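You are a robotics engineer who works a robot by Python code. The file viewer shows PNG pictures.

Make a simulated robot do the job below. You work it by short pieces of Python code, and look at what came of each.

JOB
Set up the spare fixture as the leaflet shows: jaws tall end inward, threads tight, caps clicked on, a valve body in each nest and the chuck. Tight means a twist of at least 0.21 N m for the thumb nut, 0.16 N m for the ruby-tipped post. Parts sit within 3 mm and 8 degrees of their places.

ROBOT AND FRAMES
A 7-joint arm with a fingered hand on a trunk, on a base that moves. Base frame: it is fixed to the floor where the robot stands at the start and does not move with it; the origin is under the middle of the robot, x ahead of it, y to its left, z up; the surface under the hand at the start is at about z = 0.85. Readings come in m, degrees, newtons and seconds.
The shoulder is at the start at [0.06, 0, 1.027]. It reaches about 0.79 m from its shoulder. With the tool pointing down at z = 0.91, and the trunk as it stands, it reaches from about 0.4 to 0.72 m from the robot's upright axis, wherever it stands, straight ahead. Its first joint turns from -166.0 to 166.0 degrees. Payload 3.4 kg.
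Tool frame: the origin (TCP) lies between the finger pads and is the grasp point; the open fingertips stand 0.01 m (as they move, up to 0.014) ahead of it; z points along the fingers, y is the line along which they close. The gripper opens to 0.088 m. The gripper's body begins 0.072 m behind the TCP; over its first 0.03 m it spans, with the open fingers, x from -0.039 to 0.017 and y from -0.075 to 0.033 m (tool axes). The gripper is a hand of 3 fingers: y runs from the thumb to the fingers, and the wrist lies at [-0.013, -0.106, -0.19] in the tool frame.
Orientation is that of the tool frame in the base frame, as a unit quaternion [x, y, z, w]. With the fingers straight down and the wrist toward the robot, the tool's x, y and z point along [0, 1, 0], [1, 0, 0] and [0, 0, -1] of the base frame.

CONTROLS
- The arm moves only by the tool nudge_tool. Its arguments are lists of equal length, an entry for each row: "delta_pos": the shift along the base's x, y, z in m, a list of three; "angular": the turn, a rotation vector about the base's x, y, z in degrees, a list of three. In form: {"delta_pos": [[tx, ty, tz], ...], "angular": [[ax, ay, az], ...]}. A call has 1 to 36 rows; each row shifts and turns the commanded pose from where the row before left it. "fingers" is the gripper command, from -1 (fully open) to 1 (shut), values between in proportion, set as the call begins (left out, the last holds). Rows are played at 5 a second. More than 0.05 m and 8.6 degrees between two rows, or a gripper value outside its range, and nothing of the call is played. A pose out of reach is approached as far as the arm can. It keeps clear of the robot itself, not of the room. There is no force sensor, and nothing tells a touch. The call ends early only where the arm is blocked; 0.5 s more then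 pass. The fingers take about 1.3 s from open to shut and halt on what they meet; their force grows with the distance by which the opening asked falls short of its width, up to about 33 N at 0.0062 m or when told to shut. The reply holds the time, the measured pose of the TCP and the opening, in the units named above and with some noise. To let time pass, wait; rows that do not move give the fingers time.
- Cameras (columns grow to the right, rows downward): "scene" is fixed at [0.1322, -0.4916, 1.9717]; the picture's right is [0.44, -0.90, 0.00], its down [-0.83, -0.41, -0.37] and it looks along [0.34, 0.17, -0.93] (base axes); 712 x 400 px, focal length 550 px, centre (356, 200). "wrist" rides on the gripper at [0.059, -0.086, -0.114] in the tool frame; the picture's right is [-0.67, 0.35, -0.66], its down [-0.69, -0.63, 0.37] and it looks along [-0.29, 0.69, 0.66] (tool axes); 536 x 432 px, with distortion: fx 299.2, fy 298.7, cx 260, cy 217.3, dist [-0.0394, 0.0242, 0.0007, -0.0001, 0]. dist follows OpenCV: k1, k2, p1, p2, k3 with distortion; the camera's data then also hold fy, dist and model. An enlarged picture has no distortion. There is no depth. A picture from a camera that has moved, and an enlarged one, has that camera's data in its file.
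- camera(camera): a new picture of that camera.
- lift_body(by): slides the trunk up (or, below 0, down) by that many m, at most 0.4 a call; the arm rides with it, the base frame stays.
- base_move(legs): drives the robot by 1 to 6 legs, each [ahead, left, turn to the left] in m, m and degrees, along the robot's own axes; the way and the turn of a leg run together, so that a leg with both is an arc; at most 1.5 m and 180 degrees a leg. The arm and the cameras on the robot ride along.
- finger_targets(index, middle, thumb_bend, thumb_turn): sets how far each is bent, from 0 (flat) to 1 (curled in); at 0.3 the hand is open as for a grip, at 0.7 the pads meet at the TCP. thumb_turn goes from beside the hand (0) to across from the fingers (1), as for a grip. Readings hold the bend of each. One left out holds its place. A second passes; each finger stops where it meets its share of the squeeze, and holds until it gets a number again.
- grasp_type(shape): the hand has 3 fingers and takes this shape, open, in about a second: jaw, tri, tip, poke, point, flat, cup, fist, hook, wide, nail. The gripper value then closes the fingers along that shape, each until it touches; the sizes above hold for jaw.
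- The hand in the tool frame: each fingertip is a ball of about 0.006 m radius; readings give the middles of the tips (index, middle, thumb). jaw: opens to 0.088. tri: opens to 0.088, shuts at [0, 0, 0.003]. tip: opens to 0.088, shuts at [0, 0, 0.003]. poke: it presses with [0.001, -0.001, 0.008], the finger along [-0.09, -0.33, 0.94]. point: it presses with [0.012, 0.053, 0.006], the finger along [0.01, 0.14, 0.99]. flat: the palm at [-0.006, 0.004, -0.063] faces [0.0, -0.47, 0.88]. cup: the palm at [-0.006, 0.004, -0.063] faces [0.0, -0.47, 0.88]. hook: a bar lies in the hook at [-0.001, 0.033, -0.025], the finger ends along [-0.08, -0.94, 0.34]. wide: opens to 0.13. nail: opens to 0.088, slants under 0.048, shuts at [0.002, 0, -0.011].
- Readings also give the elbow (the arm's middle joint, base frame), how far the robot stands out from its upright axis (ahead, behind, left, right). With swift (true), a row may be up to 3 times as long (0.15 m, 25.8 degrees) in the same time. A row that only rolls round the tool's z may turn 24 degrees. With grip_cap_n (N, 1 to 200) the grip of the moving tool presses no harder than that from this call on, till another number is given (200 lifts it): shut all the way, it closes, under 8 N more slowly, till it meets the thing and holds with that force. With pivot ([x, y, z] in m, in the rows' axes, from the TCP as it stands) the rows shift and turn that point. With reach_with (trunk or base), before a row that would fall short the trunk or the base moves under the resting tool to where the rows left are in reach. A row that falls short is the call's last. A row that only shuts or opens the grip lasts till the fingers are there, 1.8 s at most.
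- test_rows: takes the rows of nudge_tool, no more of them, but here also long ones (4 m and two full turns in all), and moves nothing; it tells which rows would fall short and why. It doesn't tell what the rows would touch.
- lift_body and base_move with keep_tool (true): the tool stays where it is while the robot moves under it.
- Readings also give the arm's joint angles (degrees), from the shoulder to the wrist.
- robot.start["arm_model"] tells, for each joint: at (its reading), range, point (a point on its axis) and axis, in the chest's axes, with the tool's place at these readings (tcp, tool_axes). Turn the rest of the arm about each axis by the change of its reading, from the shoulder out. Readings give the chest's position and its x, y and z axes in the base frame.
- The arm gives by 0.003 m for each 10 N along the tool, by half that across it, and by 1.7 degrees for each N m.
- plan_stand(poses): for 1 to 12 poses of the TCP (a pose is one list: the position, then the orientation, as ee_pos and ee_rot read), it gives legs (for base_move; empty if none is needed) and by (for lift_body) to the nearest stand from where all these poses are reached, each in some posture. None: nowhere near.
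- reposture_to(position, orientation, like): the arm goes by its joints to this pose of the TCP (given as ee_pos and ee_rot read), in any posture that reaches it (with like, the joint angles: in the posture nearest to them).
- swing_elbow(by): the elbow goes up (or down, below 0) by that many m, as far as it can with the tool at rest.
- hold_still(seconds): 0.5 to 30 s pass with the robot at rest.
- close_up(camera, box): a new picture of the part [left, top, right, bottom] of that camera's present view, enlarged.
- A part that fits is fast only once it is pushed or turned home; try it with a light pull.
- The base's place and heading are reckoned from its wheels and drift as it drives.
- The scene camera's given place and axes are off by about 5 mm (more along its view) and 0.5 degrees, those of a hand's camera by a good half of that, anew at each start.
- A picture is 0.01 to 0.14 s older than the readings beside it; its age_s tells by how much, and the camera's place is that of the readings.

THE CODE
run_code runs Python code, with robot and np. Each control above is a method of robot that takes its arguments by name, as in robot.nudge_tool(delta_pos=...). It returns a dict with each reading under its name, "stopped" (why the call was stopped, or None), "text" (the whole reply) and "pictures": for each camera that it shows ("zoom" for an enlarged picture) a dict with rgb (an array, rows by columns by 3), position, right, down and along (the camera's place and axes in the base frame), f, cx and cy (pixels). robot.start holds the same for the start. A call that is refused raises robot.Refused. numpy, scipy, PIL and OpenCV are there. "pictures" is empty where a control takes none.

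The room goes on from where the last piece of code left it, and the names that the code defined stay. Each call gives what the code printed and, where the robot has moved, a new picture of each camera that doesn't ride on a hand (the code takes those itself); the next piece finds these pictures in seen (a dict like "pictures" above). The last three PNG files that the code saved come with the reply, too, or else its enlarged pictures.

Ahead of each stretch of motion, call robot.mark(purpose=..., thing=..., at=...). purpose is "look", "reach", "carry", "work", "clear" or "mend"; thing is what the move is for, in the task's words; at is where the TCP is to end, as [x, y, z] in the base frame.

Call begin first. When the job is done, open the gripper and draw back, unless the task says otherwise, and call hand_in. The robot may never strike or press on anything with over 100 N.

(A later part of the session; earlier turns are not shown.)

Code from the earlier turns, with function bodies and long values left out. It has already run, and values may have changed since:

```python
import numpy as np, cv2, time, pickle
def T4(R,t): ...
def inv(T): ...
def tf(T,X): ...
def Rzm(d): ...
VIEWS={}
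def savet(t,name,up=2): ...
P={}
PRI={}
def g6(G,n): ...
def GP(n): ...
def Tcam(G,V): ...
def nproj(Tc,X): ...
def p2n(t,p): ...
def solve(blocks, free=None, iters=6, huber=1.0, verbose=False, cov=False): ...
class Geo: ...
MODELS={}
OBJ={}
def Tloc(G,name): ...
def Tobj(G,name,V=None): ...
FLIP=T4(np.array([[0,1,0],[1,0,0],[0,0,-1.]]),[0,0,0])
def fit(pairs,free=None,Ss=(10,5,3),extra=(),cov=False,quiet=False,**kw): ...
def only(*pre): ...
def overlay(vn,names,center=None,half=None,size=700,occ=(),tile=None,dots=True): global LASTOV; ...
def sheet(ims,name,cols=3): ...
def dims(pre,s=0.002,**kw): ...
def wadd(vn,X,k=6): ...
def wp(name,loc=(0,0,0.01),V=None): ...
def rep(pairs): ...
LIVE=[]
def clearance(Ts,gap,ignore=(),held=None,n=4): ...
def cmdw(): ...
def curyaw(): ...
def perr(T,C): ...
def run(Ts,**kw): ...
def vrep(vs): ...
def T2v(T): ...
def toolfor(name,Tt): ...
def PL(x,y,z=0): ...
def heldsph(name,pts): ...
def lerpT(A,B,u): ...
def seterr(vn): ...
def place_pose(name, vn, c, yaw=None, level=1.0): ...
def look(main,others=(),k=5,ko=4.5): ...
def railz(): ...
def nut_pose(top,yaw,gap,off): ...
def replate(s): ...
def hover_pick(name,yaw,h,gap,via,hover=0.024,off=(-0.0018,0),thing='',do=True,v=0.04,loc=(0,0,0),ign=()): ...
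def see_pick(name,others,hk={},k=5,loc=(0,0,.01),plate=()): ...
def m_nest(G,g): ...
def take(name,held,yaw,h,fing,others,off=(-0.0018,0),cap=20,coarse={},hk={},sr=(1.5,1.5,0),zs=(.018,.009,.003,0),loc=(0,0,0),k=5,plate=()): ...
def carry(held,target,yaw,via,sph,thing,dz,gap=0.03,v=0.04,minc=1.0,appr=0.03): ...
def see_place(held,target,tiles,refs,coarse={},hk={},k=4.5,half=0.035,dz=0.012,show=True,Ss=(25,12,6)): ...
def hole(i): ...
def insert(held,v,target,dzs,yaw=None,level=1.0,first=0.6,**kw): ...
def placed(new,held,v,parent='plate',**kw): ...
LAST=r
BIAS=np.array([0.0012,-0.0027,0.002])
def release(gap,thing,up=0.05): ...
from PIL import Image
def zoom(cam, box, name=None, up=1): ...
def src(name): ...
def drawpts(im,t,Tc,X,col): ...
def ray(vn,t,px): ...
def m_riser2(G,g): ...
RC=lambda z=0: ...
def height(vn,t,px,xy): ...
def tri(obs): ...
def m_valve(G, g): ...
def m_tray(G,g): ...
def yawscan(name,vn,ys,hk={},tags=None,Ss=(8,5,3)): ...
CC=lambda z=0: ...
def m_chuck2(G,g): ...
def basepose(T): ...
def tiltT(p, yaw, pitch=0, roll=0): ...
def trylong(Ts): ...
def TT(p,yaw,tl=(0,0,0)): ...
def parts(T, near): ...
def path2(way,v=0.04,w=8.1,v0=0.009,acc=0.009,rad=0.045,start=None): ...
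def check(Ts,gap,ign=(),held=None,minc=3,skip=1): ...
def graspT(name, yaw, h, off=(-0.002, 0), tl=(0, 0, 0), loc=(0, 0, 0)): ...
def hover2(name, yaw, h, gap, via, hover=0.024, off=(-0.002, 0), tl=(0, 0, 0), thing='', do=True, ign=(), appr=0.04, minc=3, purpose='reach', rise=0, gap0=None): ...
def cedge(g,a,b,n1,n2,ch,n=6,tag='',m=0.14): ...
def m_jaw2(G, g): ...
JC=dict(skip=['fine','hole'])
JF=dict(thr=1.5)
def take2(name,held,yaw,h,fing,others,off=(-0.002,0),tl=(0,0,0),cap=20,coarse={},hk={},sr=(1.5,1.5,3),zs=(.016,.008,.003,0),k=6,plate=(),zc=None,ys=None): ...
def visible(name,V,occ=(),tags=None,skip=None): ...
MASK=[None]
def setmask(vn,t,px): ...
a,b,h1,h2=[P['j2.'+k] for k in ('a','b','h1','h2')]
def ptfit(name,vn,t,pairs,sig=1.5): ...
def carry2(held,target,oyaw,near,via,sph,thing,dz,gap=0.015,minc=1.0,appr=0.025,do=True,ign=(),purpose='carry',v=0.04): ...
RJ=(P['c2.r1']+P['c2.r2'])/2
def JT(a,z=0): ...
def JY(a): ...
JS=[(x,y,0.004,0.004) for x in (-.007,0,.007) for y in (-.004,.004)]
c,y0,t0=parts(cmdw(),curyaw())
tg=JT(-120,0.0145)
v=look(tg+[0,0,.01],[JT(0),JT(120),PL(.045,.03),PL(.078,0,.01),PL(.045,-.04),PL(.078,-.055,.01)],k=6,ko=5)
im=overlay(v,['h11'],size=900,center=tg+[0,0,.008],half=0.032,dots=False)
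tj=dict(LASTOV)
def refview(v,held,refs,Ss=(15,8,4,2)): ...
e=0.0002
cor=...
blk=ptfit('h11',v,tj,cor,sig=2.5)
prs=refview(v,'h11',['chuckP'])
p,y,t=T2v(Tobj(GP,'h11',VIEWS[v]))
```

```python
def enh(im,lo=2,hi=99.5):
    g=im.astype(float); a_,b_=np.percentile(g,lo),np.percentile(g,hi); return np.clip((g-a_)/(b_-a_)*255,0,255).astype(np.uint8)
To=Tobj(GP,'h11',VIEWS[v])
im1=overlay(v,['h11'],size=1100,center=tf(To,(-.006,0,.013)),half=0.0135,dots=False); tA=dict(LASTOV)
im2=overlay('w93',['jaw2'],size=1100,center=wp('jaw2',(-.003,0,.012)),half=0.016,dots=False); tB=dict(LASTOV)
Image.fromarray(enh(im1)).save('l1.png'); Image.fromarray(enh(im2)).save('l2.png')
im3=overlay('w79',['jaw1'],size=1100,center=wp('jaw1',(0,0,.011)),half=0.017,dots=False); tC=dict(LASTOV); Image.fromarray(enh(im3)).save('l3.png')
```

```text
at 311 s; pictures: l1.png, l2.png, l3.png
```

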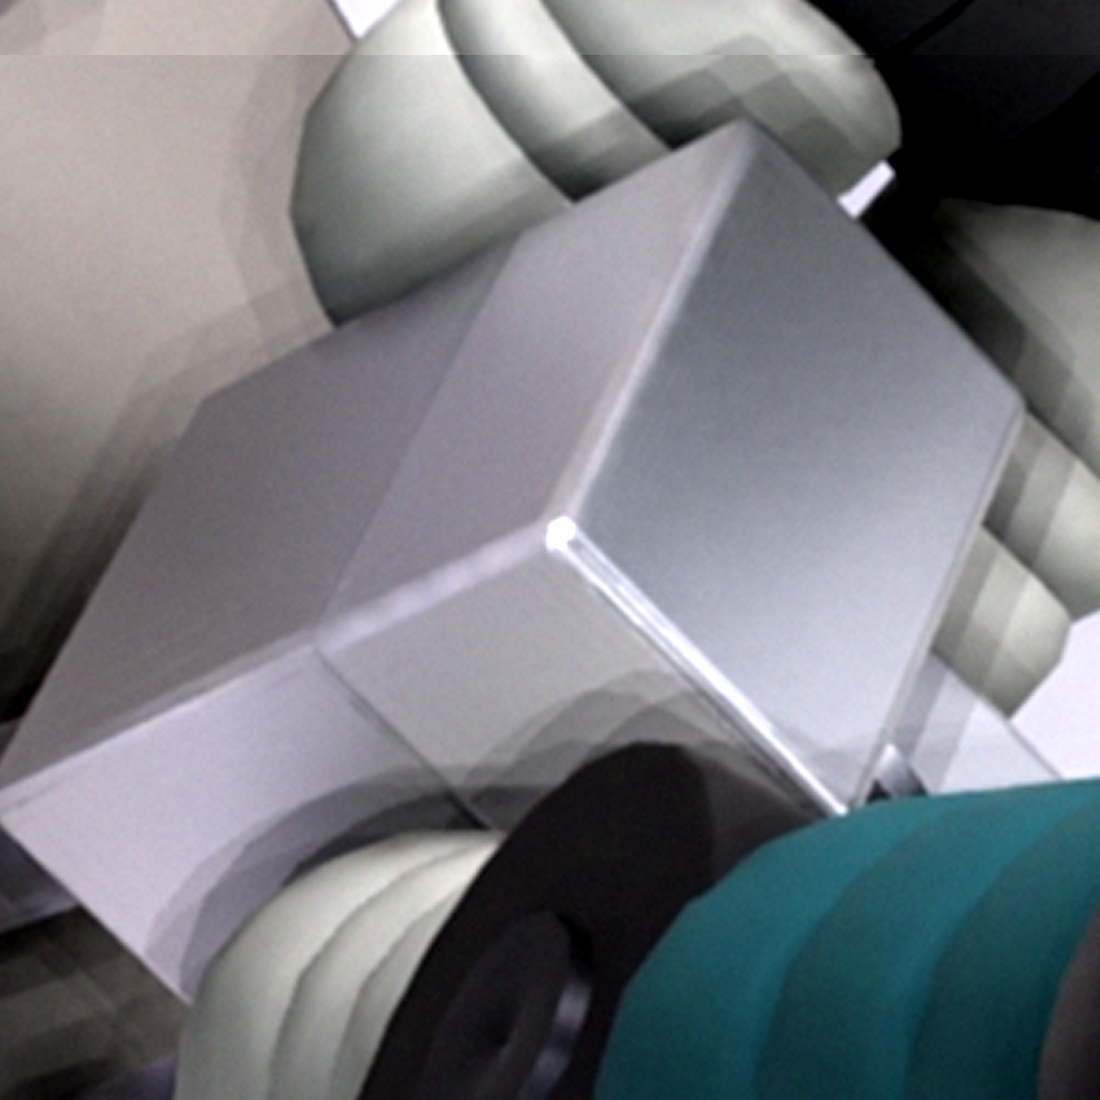

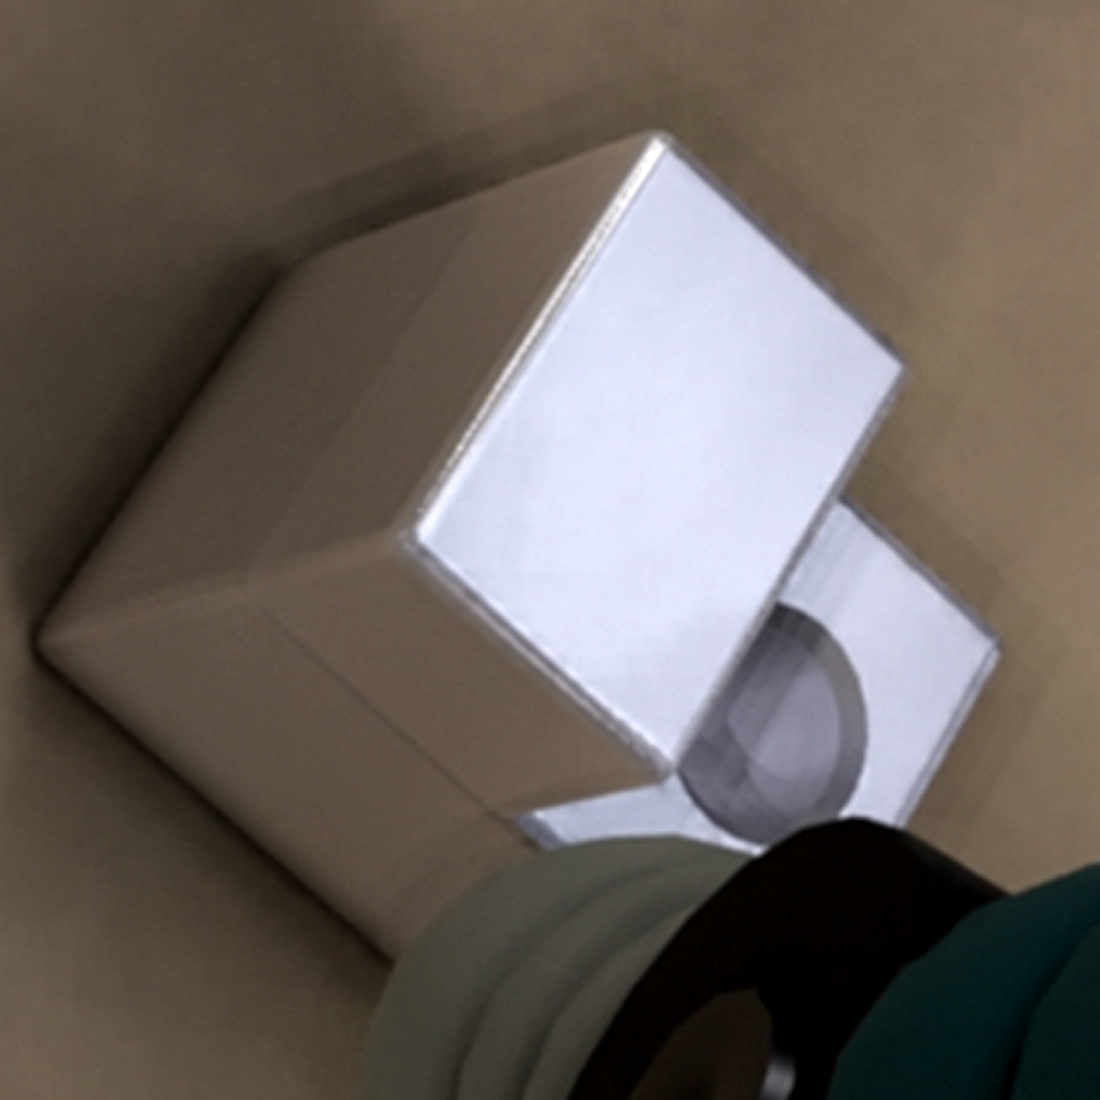

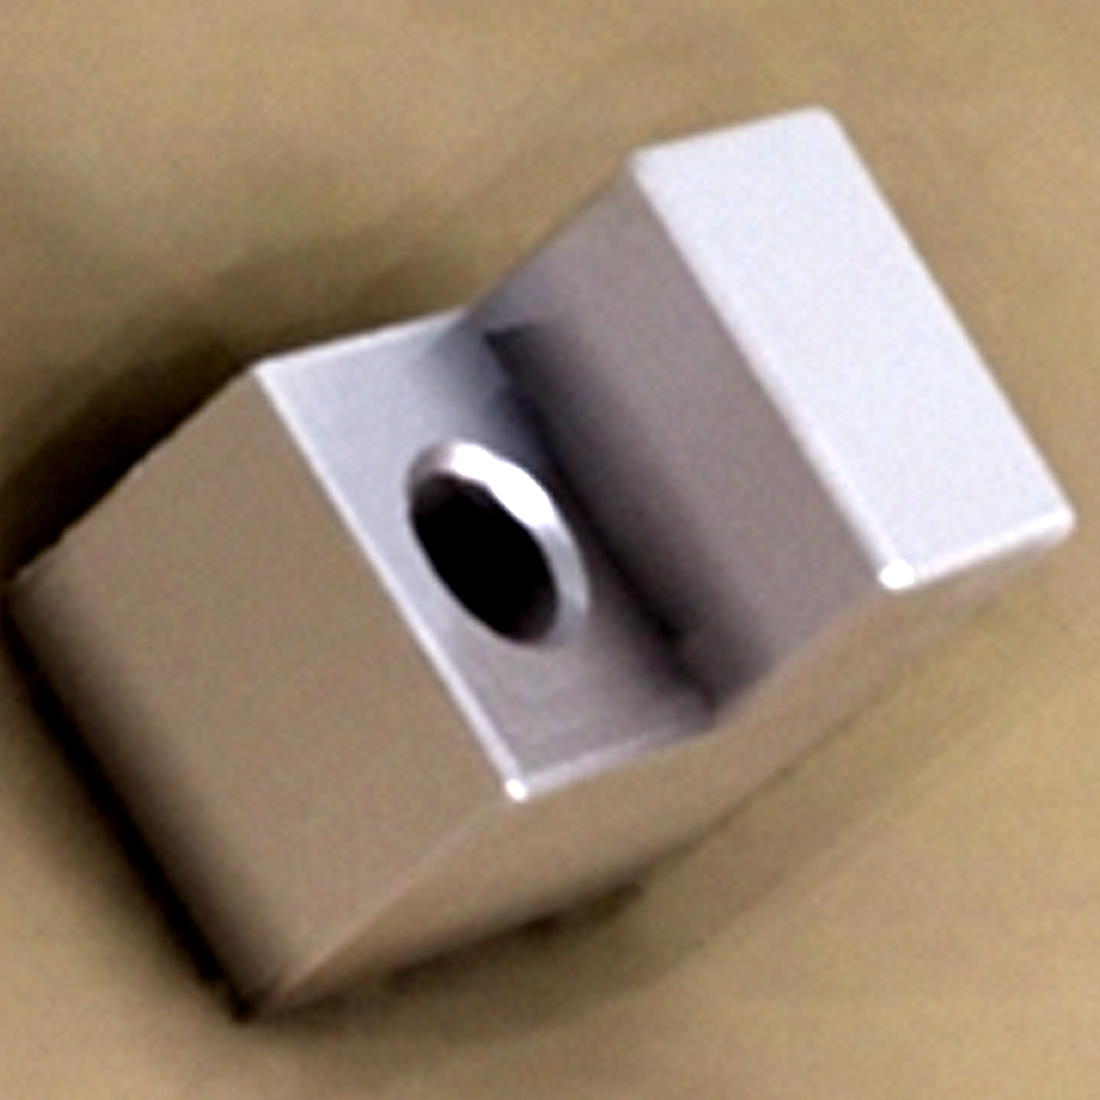

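```python
def fedge(g,a,b,n1,n2,rho,n=6,tag='',m=0.14):
    a,b,n1,n2=[np.array(x,float) for x in (a,b,n1,n2)]; u=np.linspace(m,1-m,n)[:,None]; t=(b-a)/np.linalg.norm(b-a); ax=-(n1+n2)*rho; d=g.cam-(a+b)/2-ax
    f1,f2=d@n1>0,d@n2>0; s=np.cross(t,d); s/=np.linalg.norm(s); s*=1 if s@(n1+n2)>0 else -1
    if f1 and f2: s=(n1+n2)/np.sqrt(2)
    g.add(a+(b-a)*u+ax+s*rho,np.tile(t,(n,1)),np.full(n,f1 or f2),tag+('fine' if f1 and f2 else 'sil'))
def m_jaw2(G,g):   # tall end toward local -x
    D=lambda k:G('j2.'+k); a,b,h1,h2,xs,ch=D('a'),D('b'),D('h1'),D('h2'),D('xs'),D('ch'); X,Y,Z=np.eye(3)
    for s in (1,-1):
        fedge(g,(-a,s*b,0),(a,s*b,0),s*Y,-Z,ch,12,'bot'); fedge(g,(s*a,-b,0),(s*a,b,0),s*X,-Z,ch,10,'bot')
        fedge(g,(-a,s*b,0),(-a,s*b,h2),-X,s*Y,ch,12); fedge(g,(a,s*b,0),(a,s*b,h1),X,s*Y,ch,8)
        fedge(g,(xs,s*b,h1),(xs,s*b,h2),X,s*Y,ch,5); fedge(g,(-a,s*b,h2),(xs,s*b,h2),Z,s*Y,ch,8); fedge(g,(xs,s*b,h1),(a,s*b,h1),Z,s*Y,ch,8)
    fedge(g,(-a,-b,h2),(-a,b,h2),Z,-X,ch,10); fedge(g,(xs,-b,h2),(xs,b,h2),Z,X,ch,10); fedge(g,(a,-b,h1),(a,b,h1),Z,X,ch,10)
    g.circ(D('hx'),0,h1,D('hr'),n=24,tag='hole'); e=ch*0.7
    g.solids+=[('b',-a+e,a-e,-b+e,b-e,e,h1-e),('b',-a+e,xs-e,-b+e,b-e,e,h2-e)]
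MODELS['jaw2']=m_jaw2; dims('j2',0.0004,a=10.5,b=7.5,h1=13,h2=21,xs=0,hx=5,hr=3.5); dims('j2',0.00002,ch=0.5)
JF=dict(thr=1.2,skip=['fine']); JT0=dict(thr=1.2,skip=['fine','bot'])
def cpt(name,vn,t,pairs,sig=3.0):
    # pairs: ((sx,sy,level),px): middle of a rounded corner
    def blk(G):
        D=lambda k:G('j2.'+k); e=D('ch')*0.42
        X=np.array([((D('xs')-e if sx==0 else sx*(D('a')-e)),sy*(D('b')-e),[e,D('h1')-e,D('h2')-e][lv]) for (sx,sy,lv),_ in pairs])
        return ((nproj(Tcam(G,VIEWS[vn]),tf(Tobj(G,name,VIEWS[vn]),X))-p2n(t,np.array([q for _,q in pairs],float)))*t['f']/sig).ravel()
    blk.w=1.0; return blk
bB=cpt('jaw2','w93',tB,[((-1,-1,2),(412,537)),((-1,1,2),(660,137)),((0,1,2),(903,366)),((0,-1,2),(668,770)),((1,1,1),(997,651)),((-1,-1,0),(42,643))])
bC=cpt('jaw1','w79',tC,[((0,1,2),(897,573)),((1,1,1),(515,789)),((1,-1,1),(259,369)),((0,-1,2),(638,158)),((-1,-1,2),(820,112)),((-1,1,2),(1068,520))])
bA=cpt('h11',v,tA,[((-1,-1,2),(561,531)),((-1,1,2),(745,125)),((0,1,2),(1020,405)),((-1,-1,0),(-2,808)),((-1,1,0),(203,402))])
print(np.round(bB(GP)*3),np.round(bC(GP)*3),np.round(bA(GP)*3))
fit([('jaw2','w93',JT0),('jaw1','w79',JT0)],only('jaw1','jaw2','j2'),Ss=(5,3,2,2),extra=[bB,bC]); print({k:round(P[k]*1000,2) for k in P if k[:3]=='j2.'}); print(np.round(bB(GP)*3),np.round(bC(GP)*3))
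print(fit([('h11',v,JF)],only('h11'),Ss=(5,3,2,2),extra=[bA],cov=True)); print(np.round(bA(GP)*3)); print(g6(GP,'h11')*[1e3,1e3,1e3,1,1,1]); p,y,t=T2v(Tobj(GP,'h11',VIEWS[v])); print((p-JT(-120,0.01))*1000,y-JY(-120),t)
sheet([overlay(v,['h11'],size=600),overlay('w93',['jaw2'],size=600),overlay('w79',['jaw1'],size=600)],'l1.png')
```

```text
[-17.   8.  -0.  -7.   7.  -4.  -5.  13.   3. -17.  -9.   8.] [  3.   7.   6.   6.  -3. -10.   1. -10.   5.  -9.  10.   2.] [ -1.   2.  -2.  -6.  -9. -11. -13.   8. -11.  11.]
('jaw2', 'w93') n 62 / 67 med|r| 0.19 px inl 0.95
('jaw1', 'w79') n 73 / 75 med|r| 0.21 px inl 0.97
{'j2.a': np.float64(10.69), 'j2.b': np.float64(7.35), 'j2.h1': np.float64(12.71), 'j2.h2': np.float64(20.48), 'j2.xs': np.float64(-0.15), 'j2.hx': np.float64(5.06), 'j2.hr': np.float64(3.46), 'j2.ch': np.float64(0.51)}
[-22.   4. -12.  -2.  -4.  -1.  -8.   7.   5. -10.  -4.   1.] [-2.  6.  2.  3. -2. -2.  1.  0.  5. -1.  5. -1.]
('h11', 'w96') n 38 / 44 med|r| 0.21 px inl 0.92
{'h11.0': np.float64(0.0001854303507811942), 'h11.1': np.float64(9.420144611126302e-05), 'h11.2': np.float64(0.00022867594153017773), 'h11.3': np.float64(0.16001830683530632), 'h11.4': np.float64(0.23912884200308376), 'h11.5': np.float64(0.1866081750596454)}
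[-22.   1.  -8.  -1. -10.   3. -15.  -6.  -0.   4.]
[  3.763   -3.0359 -12.6887   0.5644   4.1506 -91.635 ]
[ 2.3927 -1.619   3.7278] 16.313803454217762 [3.127  8.6039]
at 311 s; pictures: l1.png
```

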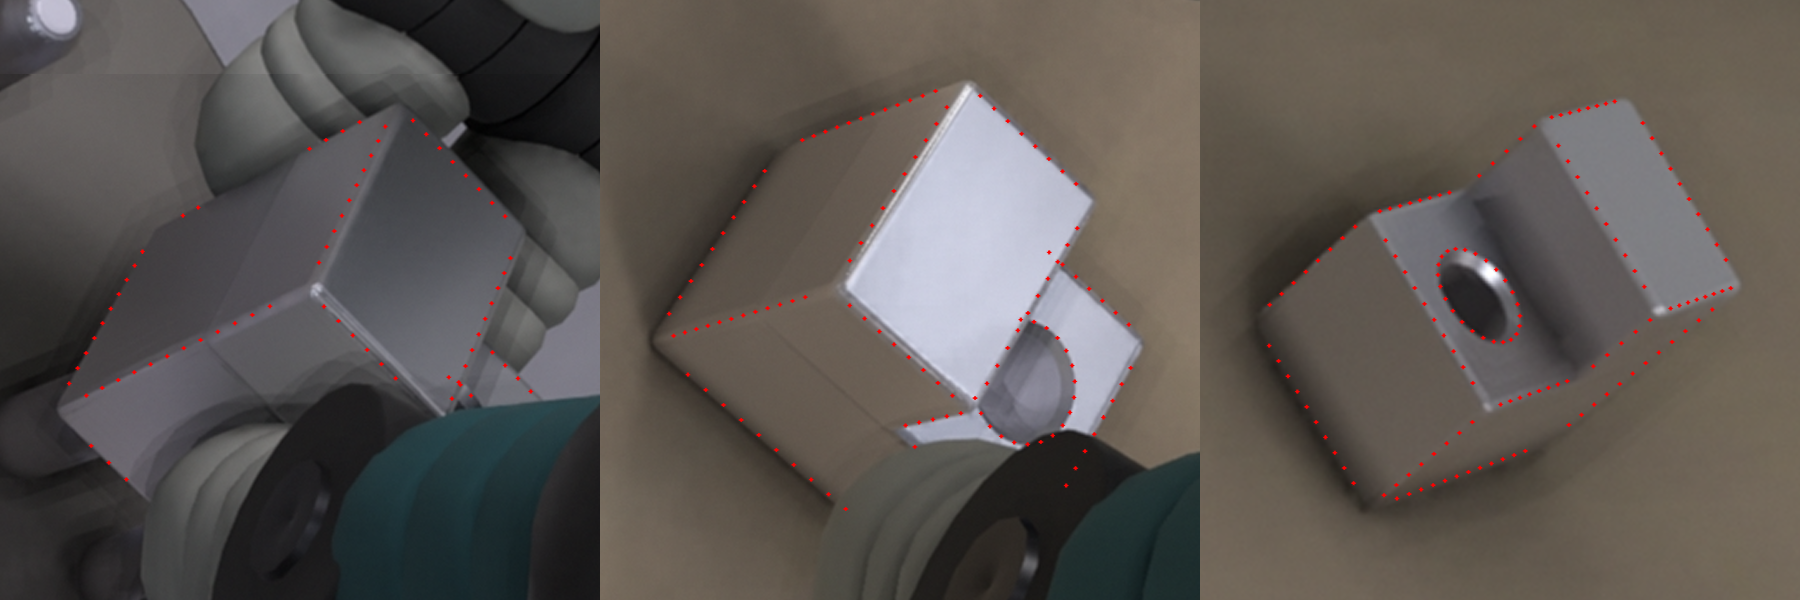

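```python
def m_jaw2(G,g):   # tall end toward local -x
    D=lambda k:G('j2.'+k); a,b,a2,b2,h1,h2,xs,ch=D('a'),D('b'),D('a2'),D('b2'),D('h1'),D('h2'),D('xs'),D('ch'); X,Y,Z=np.eye(3)
    for s in (1,-1):
        fedge(g,(-a,s*b,0),(a,s*b,0),s*Y,-Z,ch,12,'bot'); fedge(g,(s*a,-b,0),(s*a,b,0),s*X,-Z,ch,10,'bot')
        fedge(g,(-a,s*b,0),(-a,s*b,h1),-X,s*Y,ch,8); fedge(g,(-a2,s*b2,h1),(-a2,s*b2,h2),-X,s*Y,ch,6); fedge(g,(a,s*b,0),(a,s*b,h1),X,s*Y,ch,8)
        fedge(g,(xs,s*b2,h1),(xs,s*b2,h2),X,s*Y,ch,5); fedge(g,(-a2,s*b2,h2),(xs,s*b2,h2),Z,s*Y,ch,8); fedge(g,(xs,s*b,h1),(a,s*b,h1),Z,s*Y,ch,8)
    fedge(g,(-a2,-b2,h2),(-a2,b2,h2),Z,-X,ch,10); fedge(g,(xs,-b2,h2),(xs,b2,h2),Z,X,ch,10); fedge(g,(a,-b,h1),(a,b,h1),Z,X,ch,10)
    g.circ(D('hx'),0,h1,D('hr'),n=24,tag='hole'); e=ch*0.7
    g.solids+=[('b',-a+e,a-e,-b+e,b-e,e,h1-e),('b',-a2+e,xs-e,-b2+e,b2-e,e,h2-e)]
MODELS['jaw2']=m_jaw2; dims('j2',0.0006,a=10.5,b=7.4,a2=10.3,b2=7.4,h1=13,h2=21,xs=0,hx=5,hr=3.5); dims('j2',0.00002,ch=0.45)
def cpt(name,vn,t,pairs,sig=3.0):
    def blk(G):
        D=lambda k:G('j2.'+k); e=D('ch')*0.42
        X=np.array([((D('xs')-e if sx==0 else sx*(D('a2' if lv==2 else 'a')-e)),sy*(D('b2' if lv==2 else 'b')-e),[e,D('h1')-e,D('h2')-e][lv]) for (sx,sy,lv),_ in pairs])
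        return ((nproj(Tcam(G,VIEWS[vn]),tf(Tobj(G,name,VIEWS[vn]),X))-p2n(t,np.array([q for _,q in pairs],float)))*t['f']/sig).ravel()
    blk.w=1.0; return blk
bB=cpt('jaw2','w93',tB,[((-1,-1,2),(412,537)),((-1,1,2),(660,137)),((0,1,2),(903,366)),((0,-1,2),(668,770)),((1,1,1),(997,651)),((-1,-1,0),(42,643))])
bC=cpt('jaw1','w79',tC,[((0,1,2),(897,573)),((1,1,1),(515,789)),((1,-1,1),(259,369)),((0,-1,2),(638,158)),((-1,-1,2),(820,112)),((-1,1,2),(1068,520))])
bA=cpt('h11',v,tA,[((-1,-1,2),(561,531)),((-1,1,2),(745,125)),((0,1,2),(1020,405)),((-1,-1,0),(-2,808)),((-1,1,0),(203,402))])
solve([bB,bC],only('jaw1','jaw2','j2'),iters=8,huber=10); solve([bA],only('h11'),iters=8,huber=10)
fit([('jaw2','w93',JT0),('jaw1','w79',JT0),('h11',v,JF)],only('jaw1','jaw2','j2','h11'),Ss=(4,3,2,2),extra=[bB,bC,bA]); print({k:round(P[k]*1000,2) for k in P if k[:3]=='j2.'}); print(np.round(bB(GP)*3),np.round(bC(GP)*3),np.round(bA(GP)*3))
print(g6(GP,'h11')*[1e3,1e3,1e3,1,1,1]); p,y,t=T2v(Tobj(GP,'h11',VIEWS[v])); print((p-JT(-120,0.01))*1000,y-JY(-120),t)
print('centre at tip height',tf(FLIP@Tloc(GP,'h11'),(0,0,.0095))*1000)
sheet([overlay(v,['h11'],size=600),overlay('w93',['jaw2'],size=600),overlay('w79',['jaw1'],size=600)],'l1.png')
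```

```text
('jaw2', 'w93') n 64 / 69 med|r| 0.22 px inl 0.94
('jaw1', 'w79') n 76 / 77 med|r| 0.23 px inl 0.99
('h11', 'w96') n 52 / 53 med|r| 0.39 px inl 0.90
{'j2.a': np.float64(10.68), 'j2.b': np.float64(7.34), 'j2.h1': np.float64(12.63), 'j2.h2': np.float64(20.42), 'j2.xs': np.float64(-0.18), 'j2.hx': np.float64(5.06), 'j2.hr': np.float64(3.46), 'j2.ch': np.float64(0.46), 'j2.a2': np.float64(10.67), 'j2.b2': np.float64(7.34)}
[-21.   4. -12.  -3.  -4.  -1.  -9.   7.   6. -10.  -3.   1.] [-1.  6.  2.  3. -2. -3.  2. -0.  5. -1.  5. -0.] [ -5.   0.   6.  -8.   4.  -1. -13.  -3.  -1.   1.]
[  2.5756  -2.3533 -11.0772   1.0552   4.6899 -91.4052]
[ 1.4624 -0.812   5.4471] 16.478549753214125 [3.7027 9.056 ]
centre at tip height [-2.528   3.3523  1.6106]
at 311 s; pictures: l1.png
```

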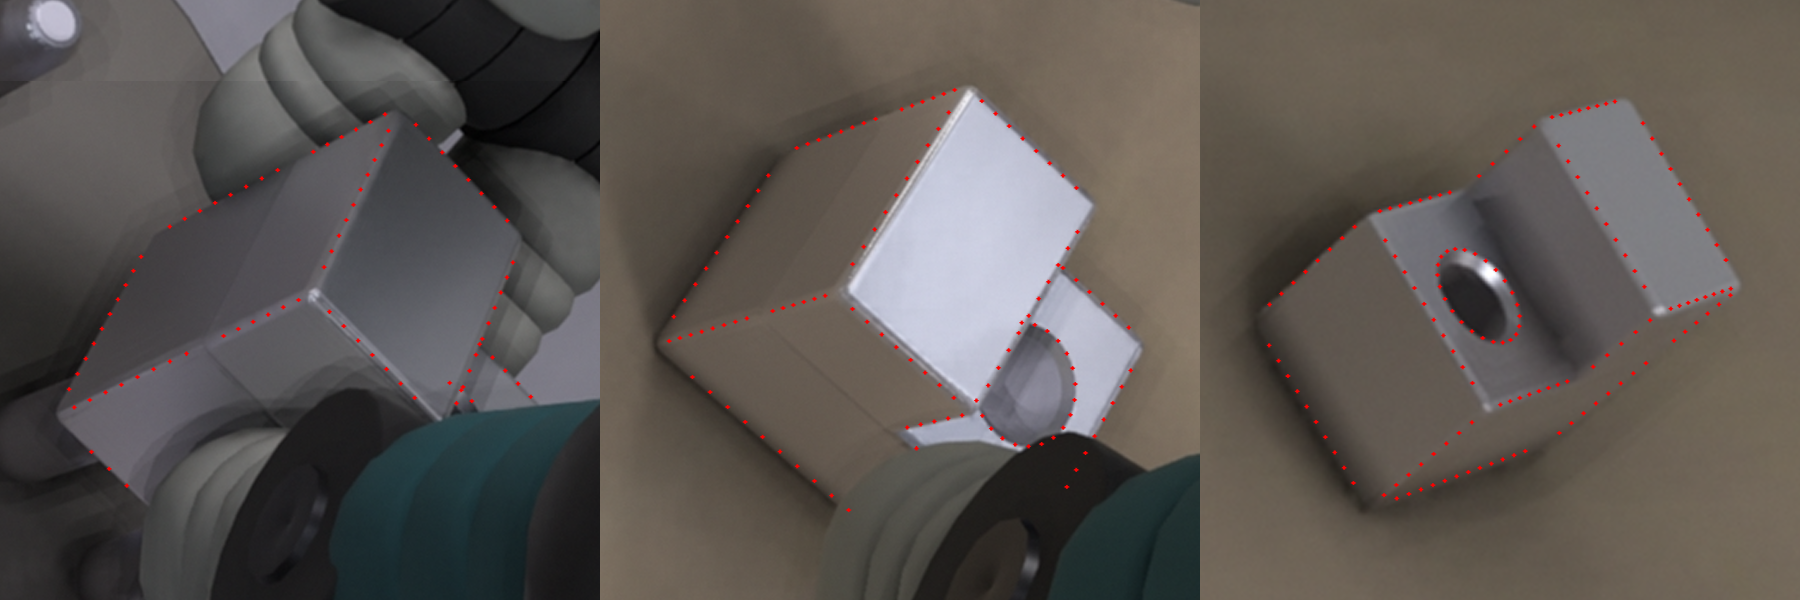

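```python
def tipblk(name,r,half_h,sig=0.0003):
    ft=np.array(r['fingertips']); mid=((ft[0]*0.5+ft[1]*0.5)+ft[2])/2
    def blk(G):
        L=tf(inv(FLIP@Tloc(G,name)),ft); k=0 if half_h=='x' else 1
        return np.array([((L[0,k]+L[1,k])/2+L[2,k])/2/sig])
    blk.w=1.0; return blk
PRI['h11.2']=(-0.0128,0.0008)
def fitjaw(name,v,extra=(),Ss=(8,5,3,2)):
    fit([(name,v,JF)],only(name),Ss=Ss,extra=[tipblk(name,VIEWS[v]['read'],'y',0.0001)]+list(extra)); print(name,g6(GP,name)*[1e3,1e3,1e3,1,1,1],'tips local',np.round(tf(inv(FLIP@Tloc(GP,name)),np.array(VIEWS[v]['read']['fingertips']))*1000,1).tolist())
fitjaw('h11',v,[bA],Ss=(4,3,2))
p,y,t=T2v(Tobj(GP,'h11',VIEWS[v])); print((p-JT(-120,0.01))*1000,y-JY(-120),t)
Tg=place_pose('h11',v,JT(-120,0.0125),yaw=JY(-120)); print(perr(Tg,cmdw()))
A=cmdw(); Ts=[lerpT(A,Tg,u) for u in (0.3,0.7,0.95,1.0)]
for T,dz in zip(Ts,(.0012,.0015,.0008,0)): T[2,3]+=dz
print(clearance(Ts,0.012,held=heldsph('h11',JS),n=3))
r=run(Ts); print(r['fingertips'])
def see_jaw(held,a,z,refs=('chuckP',),Ss=(8,5,3,2)):
    tg=JT(a,z); v=look(tg+[0,0,.008],[JT(a+120),JT(a-120),PL(.045,.03),PL(.078,0,.01),PL(.045,-.04),PL(.078,-.055,.01),PL(-.048,-.04),PL(-.048,.005)],k=6,ko=5); wadd(v,tg,3)
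    refview(v,held,list(refs)); fitjaw(held,v,Ss=Ss); p,y,t=T2v(Tobj(GP,held,VIEWS[v])); print('held - target',(p-tg)*1000,'yaw',(y-JY(a)+180)%360-180,'tilt',t)
    sheet([overlay(v,[held]+list(refs),size=900,center=tg+[0,0,.003],half=0.032,occ=[held])],'l1.png'); return v
v=see_jaw('h11',-120,0.0125)
```

```text
('h11', 'w96') n 49 / 49 med|r| 0.54 px inl 0.71
h11 [  3.2473  -2.7058 -11.8513   1.2606   4.8916 -91.0286] tips local [[-9.8, 11.9, 8.4], [3.8, 11.2, 7.7], [0.1, -11.4, 8.9]]
[ 2.0051 -1.2399  4.6122] 16.82275133479324 [3.9403 9.2211]
[ -2.695    2.9812  -2.7782  -5.2778  -8.7047 -16.9007]
[('chuckP', (2.3, 3, 50)), ('plate', (40.9, 3, 50)), ('riserP', (54.2, 3, 47))]
t 311.8 rows 4 pos [0.4942, -0.3922, 0.9484] yaw -25.8 err [ 1.71 -2.84  1.73 -0.08 -0.02  0.34] open 0.0106 q [10.3, -26.0, 28.0, 142.0, -31.8, 34.6, 66.2] stop None
[[0.0067, 0.016, 0.0043], [-0.0069, 0.015, 0.0052], [-0.0028, -0.0074, 0.002]]
[('plate', 'w97', 175, 0.56), ('chuckP', 'w97', 206, 0.36)]
w97 V [ 0.94  1.45  0.63  0.06 -0.07 -0.03] true-cmd [ 1.23 -4.15  1.06 -0.02 -0.03  0.28] cam-cmd [-0.51 -4.32  1.58  0.02 -0.12  0.25] read-cmd [ 1.71 -2.84  1.73 -0.08 -0.02  0.34]
('h11', 'w97') n 44 / 49 med|r| 0.34 px inl 0.93
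h11 [  3.2748  -2.6933 -11.7997   1.4468   4.7535 -91.8739] tips local [[-10.0, 11.7, 8.3], [3.7, 11.3, 7.7], [0.2, -11.4, 8.9]]
held - target [ 0.0517 -0.3599 -0.2459] yaw -0.8344125562590534 tilt [-0.4277 -0.3399]
at 312 s; pictures: scene, l1.png
```

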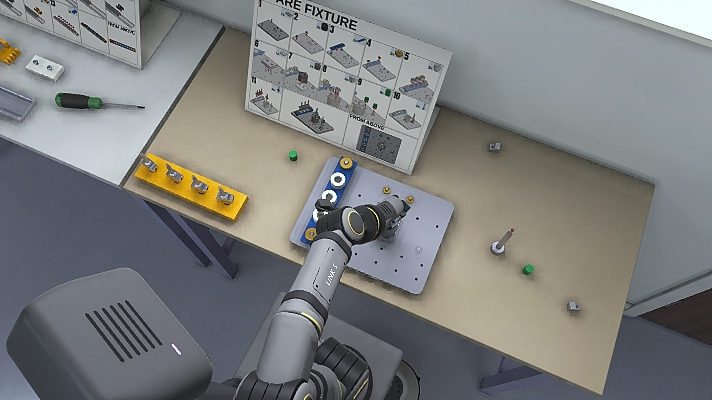

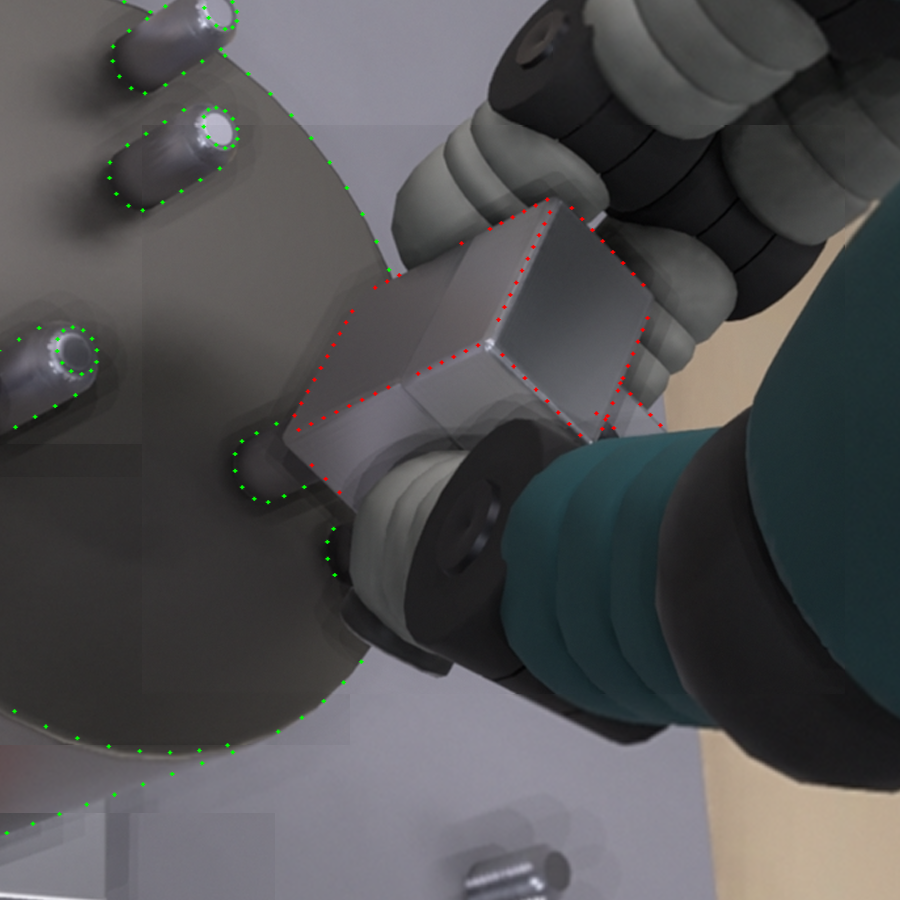

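```python
insert('h11',v,JT(-120),[.0112,.0095,.0078,.0055],yaw=JY(-120),first=1.0)
v=see_jaw('h11',-120,0.0055)
```

```text
t 313.0 rows 4 pos [0.4951, -0.392, 0.9413] yaw -24.9 err [ 2.66 -2.88  1.33  0.37 -0.04  0.45] open 0.0106 q [10.0, -25.2, 27.1, 142.7, -31.4, 32.8, 65.2] stop None
[[0.0067, 0.016, 0.0043], [-0.0069, 0.015, 0.0052], [-0.0028, -0.0074, 0.002]]
[('plate', 'w98', 179, 0.6), ('chuckP', 'w98', 188, 0.49)]
w98 V [0.41 0.6  0.26 0.02 0.05 0.02] true-cmd [ 1.6  -4.07  1.41  0.42  0.06  0.43] cam-cmd [ 0.88 -4.17  1.63  0.37  0.07  0.44] read-cmd [ 2.66 -2.88  1.33  0.37 -0.04  0.45]
('h11', 'w98') n 45 / 49 med|r| 0.19 px inl 0.89
h11 [  3.2097  -2.6787 -11.8375   1.6539   5.1954 -92.1726] tips local [[-10.1, 11.7, 8.4], [3.6, 11.3, 7.8], [0.3, -11.5, 8.8]]
held - target [0.3055 0.2178 0.2621] yaw -0.1470356266986812 tilt [0.8151 0.4095]
at 313 s; pictures: scene, l1.png
```

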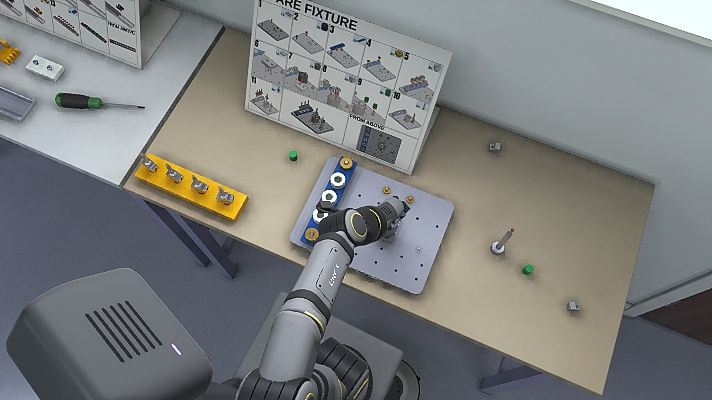

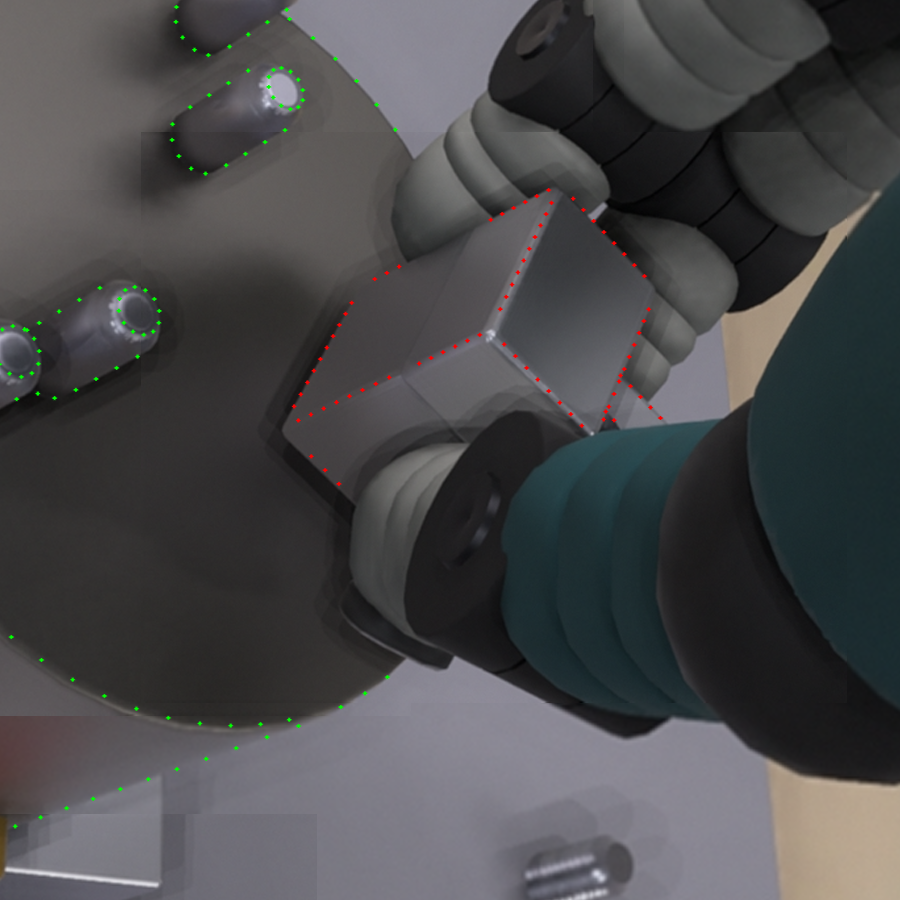

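```python
insert('h11',v,JT(-120)+[0.0002,0.0001,0],[.0035,.0015,.0002,-.0007],yaw=JY(-120),level=0.5,first=0.7)
v=see_jaw('h11',-120,0.0)
```

```text
t 314.3 rows 4 pos [0.4937, -0.3922, 0.936] yaw -24.8 err [ 1.41 -3.04  2.54  0.23 -0.04  0.39] open 0.0106 q [11.3, -24.9, 29.0, 143.6, -33.1, 31.7, 67.6] stop None
[[0.0067, 0.016, 0.0043], [-0.0071, 0.0157, 0.0043], [-0.0028, -0.0074, 0.002]]
[('plate', 'w99', 181, 0.58), ('chuckP', 'w99', 179, 0.51)]
w99 V [-0.39  0.26  0.19  0.07  0.01  0.  ] true-cmd [ 1.48 -3.78  1.85  0.34 -0.03  0.29] cam-cmd [ 1.41 -3.3   2.01  0.3  -0.09  0.3 ] read-cmd [ 1.41 -3.04  2.54  0.23 -0.04  0.39]
('h11', 'w99') n 45 / 48 med|r| 0.22 px inl 0.87
h11 [  3.3398  -2.657  -11.3741   2.0992   5.8547 -91.8135] tips local [[-10.0, 11.6, 8.0], [3.8, 11.7, 8.5], [0.2, -11.6, 8.2]]
held - target [0.1844 0.3633 0.2241] yaw 0.23197365147041182 tilt [1.0064 0.5143]
at 314 s; pictures: scene, l1.png
```

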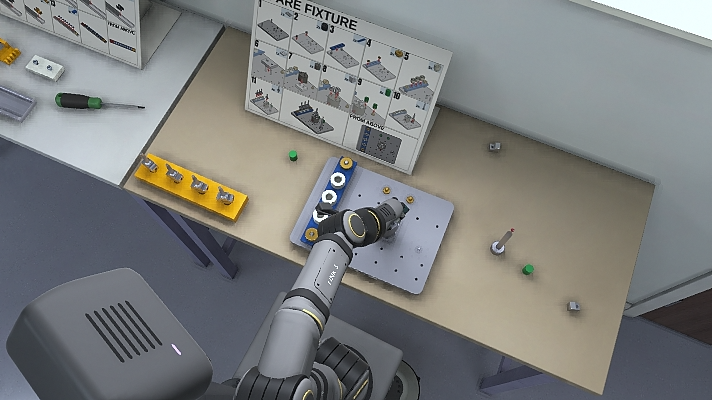

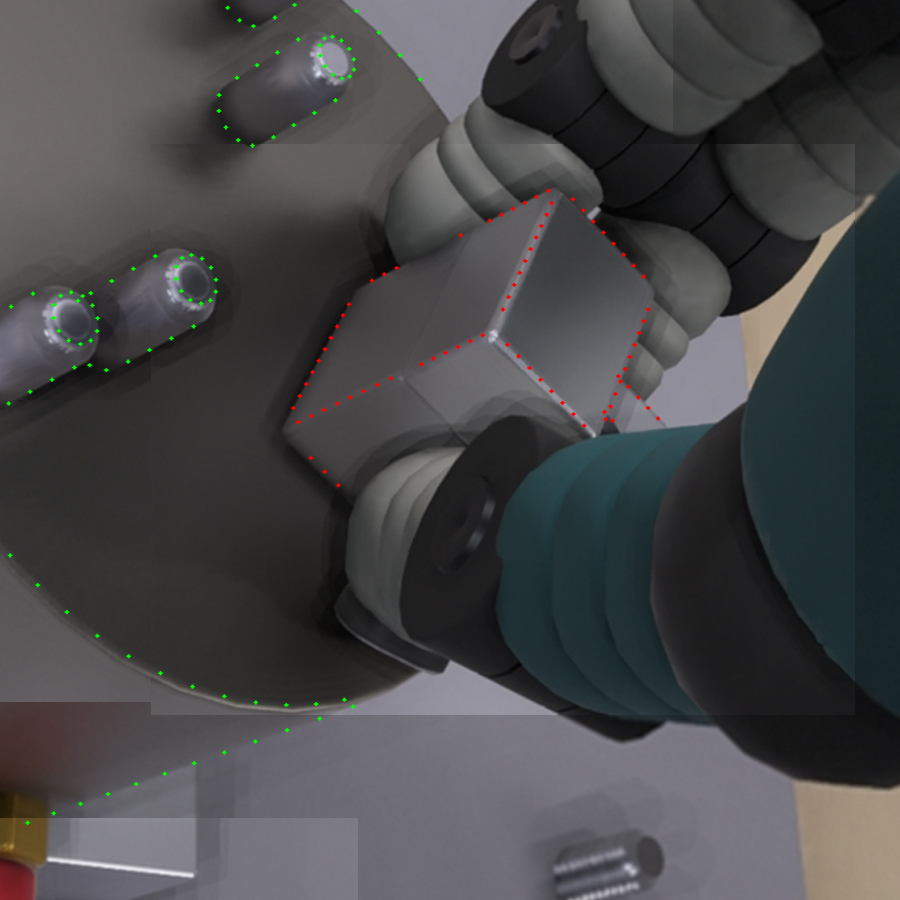

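```python
placed('jawA','h11',v,parent='chuckP',sr=(0,0,2)); print(g6(GP,'jawA')); release(0.032,'first jaw'); MASK[0]=None
c,y0,t0=parts(cmdw(),curyaw())
r=hover2('jaw3',g6(GP,'jaw3')[5]+90,0.0125,0.032,[(c+[0,0,0.045],y0,t0),(np.array([.475,-.56,.985]),0),(np.array([.50,-.74,.945]),20)],off=(-0.001,0),thing='second jaw',appr=0.03,hover=0.022,minc=1,ign=())
if r:
    v=see_pick('jaw3',['cap2','post'],hk=JT0,k=6)
```

```text
[  -0.009    -0.0156    0.0422    0.        0.     -119.768 ]
t 316.1 rows 1 pos [0.4936, -0.3925, 0.9346] yaw -24.8 err [ 1.31 -3.34  1.14  0.23 -0.04  0.39] open 0.033 q [11.3, -24.9, 29.0, 143.7, -33.2, 31.5, 67.7] stop None
tips [[0.0054, 0.0215, 0.0049], [-0.0091, 0.0222, 0.0031], [0.0008, -0.0227, 0.0028]] bend [0.55, 0.55, 0.55, 1.0]
[('jawA', (9.7, 0, 0)), ('jaw3', (10.9, 14, 24)), ('chuckP', (21.7, 0, 0)), ('table', (22.7, 14, 24)), ('post', (41.8, 7, 6))] 0.253 0.501
16 every row is in reach
t 320.6 rows 16 pos [0.5248, -0.8017, 0.884] yaw 24.7 err [ 2.07 -4.25  1.8   0.19  0.18  0.15] open 0.0328 q [-84.4, -62.8, -111.3, 71.5, -22.6, 63.1, -67.7] stop None
elbow [0.1865, -0.6684, 1.1029]
[('cap2', 'w100', 47, 0.37), ('post', 'w100', 44, 0.31), ('jaw3', 'w100', 58, 0.28)]
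w100 V [ 0.14 -1.22  1.51 -0.    0.01 -0.05] true-cmd [ 3.27 -4.87  1.04  0.17  0.1   0.26] cam-cmd [ 4.45 -4.48  2.55  0.16  0.1   0.21] read-cmd [ 2.07 -4.25  1.8   0.19  0.18  0.15]
jaw3 shift [-0.3131 -0.0935  0.      0.      0.      0.241 ]
at 321 s; pictures: scene, l1.png, l2.png
```

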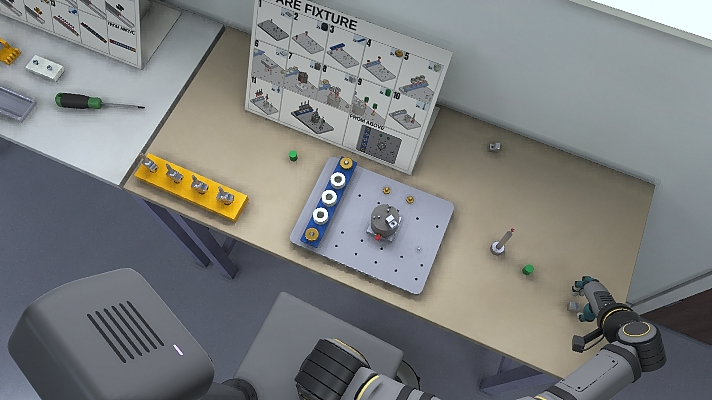

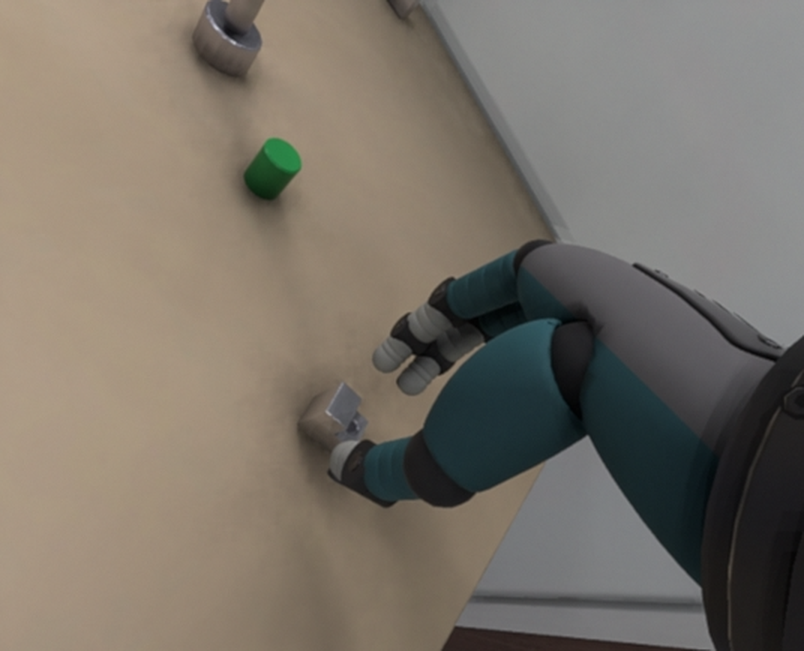

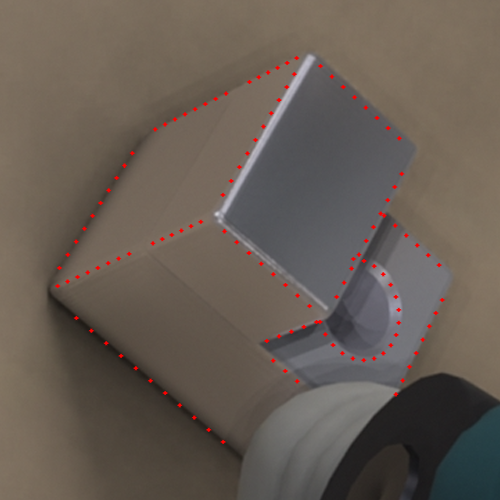

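```python
vj3=v
dims('j2',0.0003,a=10.5,b=7.35,a2=10.5,b2=7.35,xs=0,hx=5,hr=3.46); dims('j2',0.00002,ch=0.45,h1=13,h2=21)
JB=dict(thr=1.2,skip=['fine'])
prs=[('jaw2','w93',JB),('jaw1','w79',JT0),('jaw3',v,JB)]
solve([bB,bC],only('jaw1','jaw2'),iters=8,huber=10)
fit(prs,only('jaw1','jaw2','jaw3'),Ss=(8,6),quiet=True)
for k in ('h1','h2'): PRI['j2.'+k]=(P['j2.'+k],0.0003)
fit(prs,only('jaw1','jaw2','jaw3','j2'),Ss=(5,4,3,2),extra=[bB,bC]); print({k:round(P[k]*1000,2) for k in P if k[:3]=='j2.'}); print(np.round(bB(GP)*3),np.round(bC(GP)*3))
sheet([overlay(v,['jaw3'],size=600),overlay('w93',['jaw2'],size=600),overlay('w79',['jaw1'],size=600)],'l2.png')
v=take2('jaw3','h12',g6(GP,'jaw3')[5]+90,0.0125,(0.648,0.645,0.675),['cap2','post'],off=(-0.001,0),cap=16,coarse=JC,hk=JF,ys=(-8,0))
```

```text
('jaw2', 'w93') n 83 / 89 med|r| 0.25 px inl 0.84
('jaw1', 'w79') n 76 / 77 med|r| 0.17 px inl 0.97
('jaw3', 'w100') n 87 / 90 med|r| 0.19 px inl 0.94
{'j2.a': np.float64(10.57), 'j2.b': np.float64(7.37), 'j2.h1': np.float64(12.92), 'j2.h2': np.float64(20.79), 'j2.xs': np.float64(-0.02), 'j2.hx': np.float64(5.01), 'j2.hr': np.float64(3.45), 'j2.ch': np.float64(0.46), 'j2.a2': np.float64(10.63), 'j2.b2': np.float64(7.35)}
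[-18.  -0.  -4.  -5.   6.   2.  -3.   9.   6.  -9.  -5.   1.] [-2.  7.  3.  5. -2. -3.  0. -1.  6. -2.  7.  0.]
descent [ -2.2117   2.1519 -21.0413  -0.1686  -0.102   -0.084 ]
t 321.9 rows 4 pos [0.5222, -0.7987, 0.8627] yaw 24.9 err [ 1.67 -3.4   1.54  0.36  0.28  0.39] open 0.0328 q [-83.3, -64.2, -112.0, 74.2, -23.5, 60.4, -68.5] stop None
t 323.3 open 0.0093 tips [[0.0054, 0.0125, 0.0034], [-0.0092, 0.0133, 0.0043], [0.0004, -0.0105, 0.0025]] bend [0.64, 0.63, 0.66, 1.0] centre [-2.49  2.17] 13.0
[('cap2', 'w101', 40, 0.6), ('post', 'w101', 28, 0.32)]
w101 V [-1.13  1.52 -0.13 -0.   -0.   -0.09] true-cmd [ 2.74 -4.53  1.31  0.49  0.29  0.43] cam-cmd [ 0.9  -4.13  1.19  0.49  0.29  0.34] read-cmd [ 2.07 -3.3   1.44  0.36  0.28  0.24]
-8 -69.75 19 53
0 -69.3 23 53
('jaw3c', 'w101') n 39 / 62 med|r| 0.73 px inl 0.69
moved by grip [ 1.3789 -0.177   0.      0.      0.     -3.7096]
h12 [  1.5216  -2.3546 -12.7557  -0.3713  -0.0317 -93.8749]
at 323 s; pictures: scene, l2.png, l1.png
```

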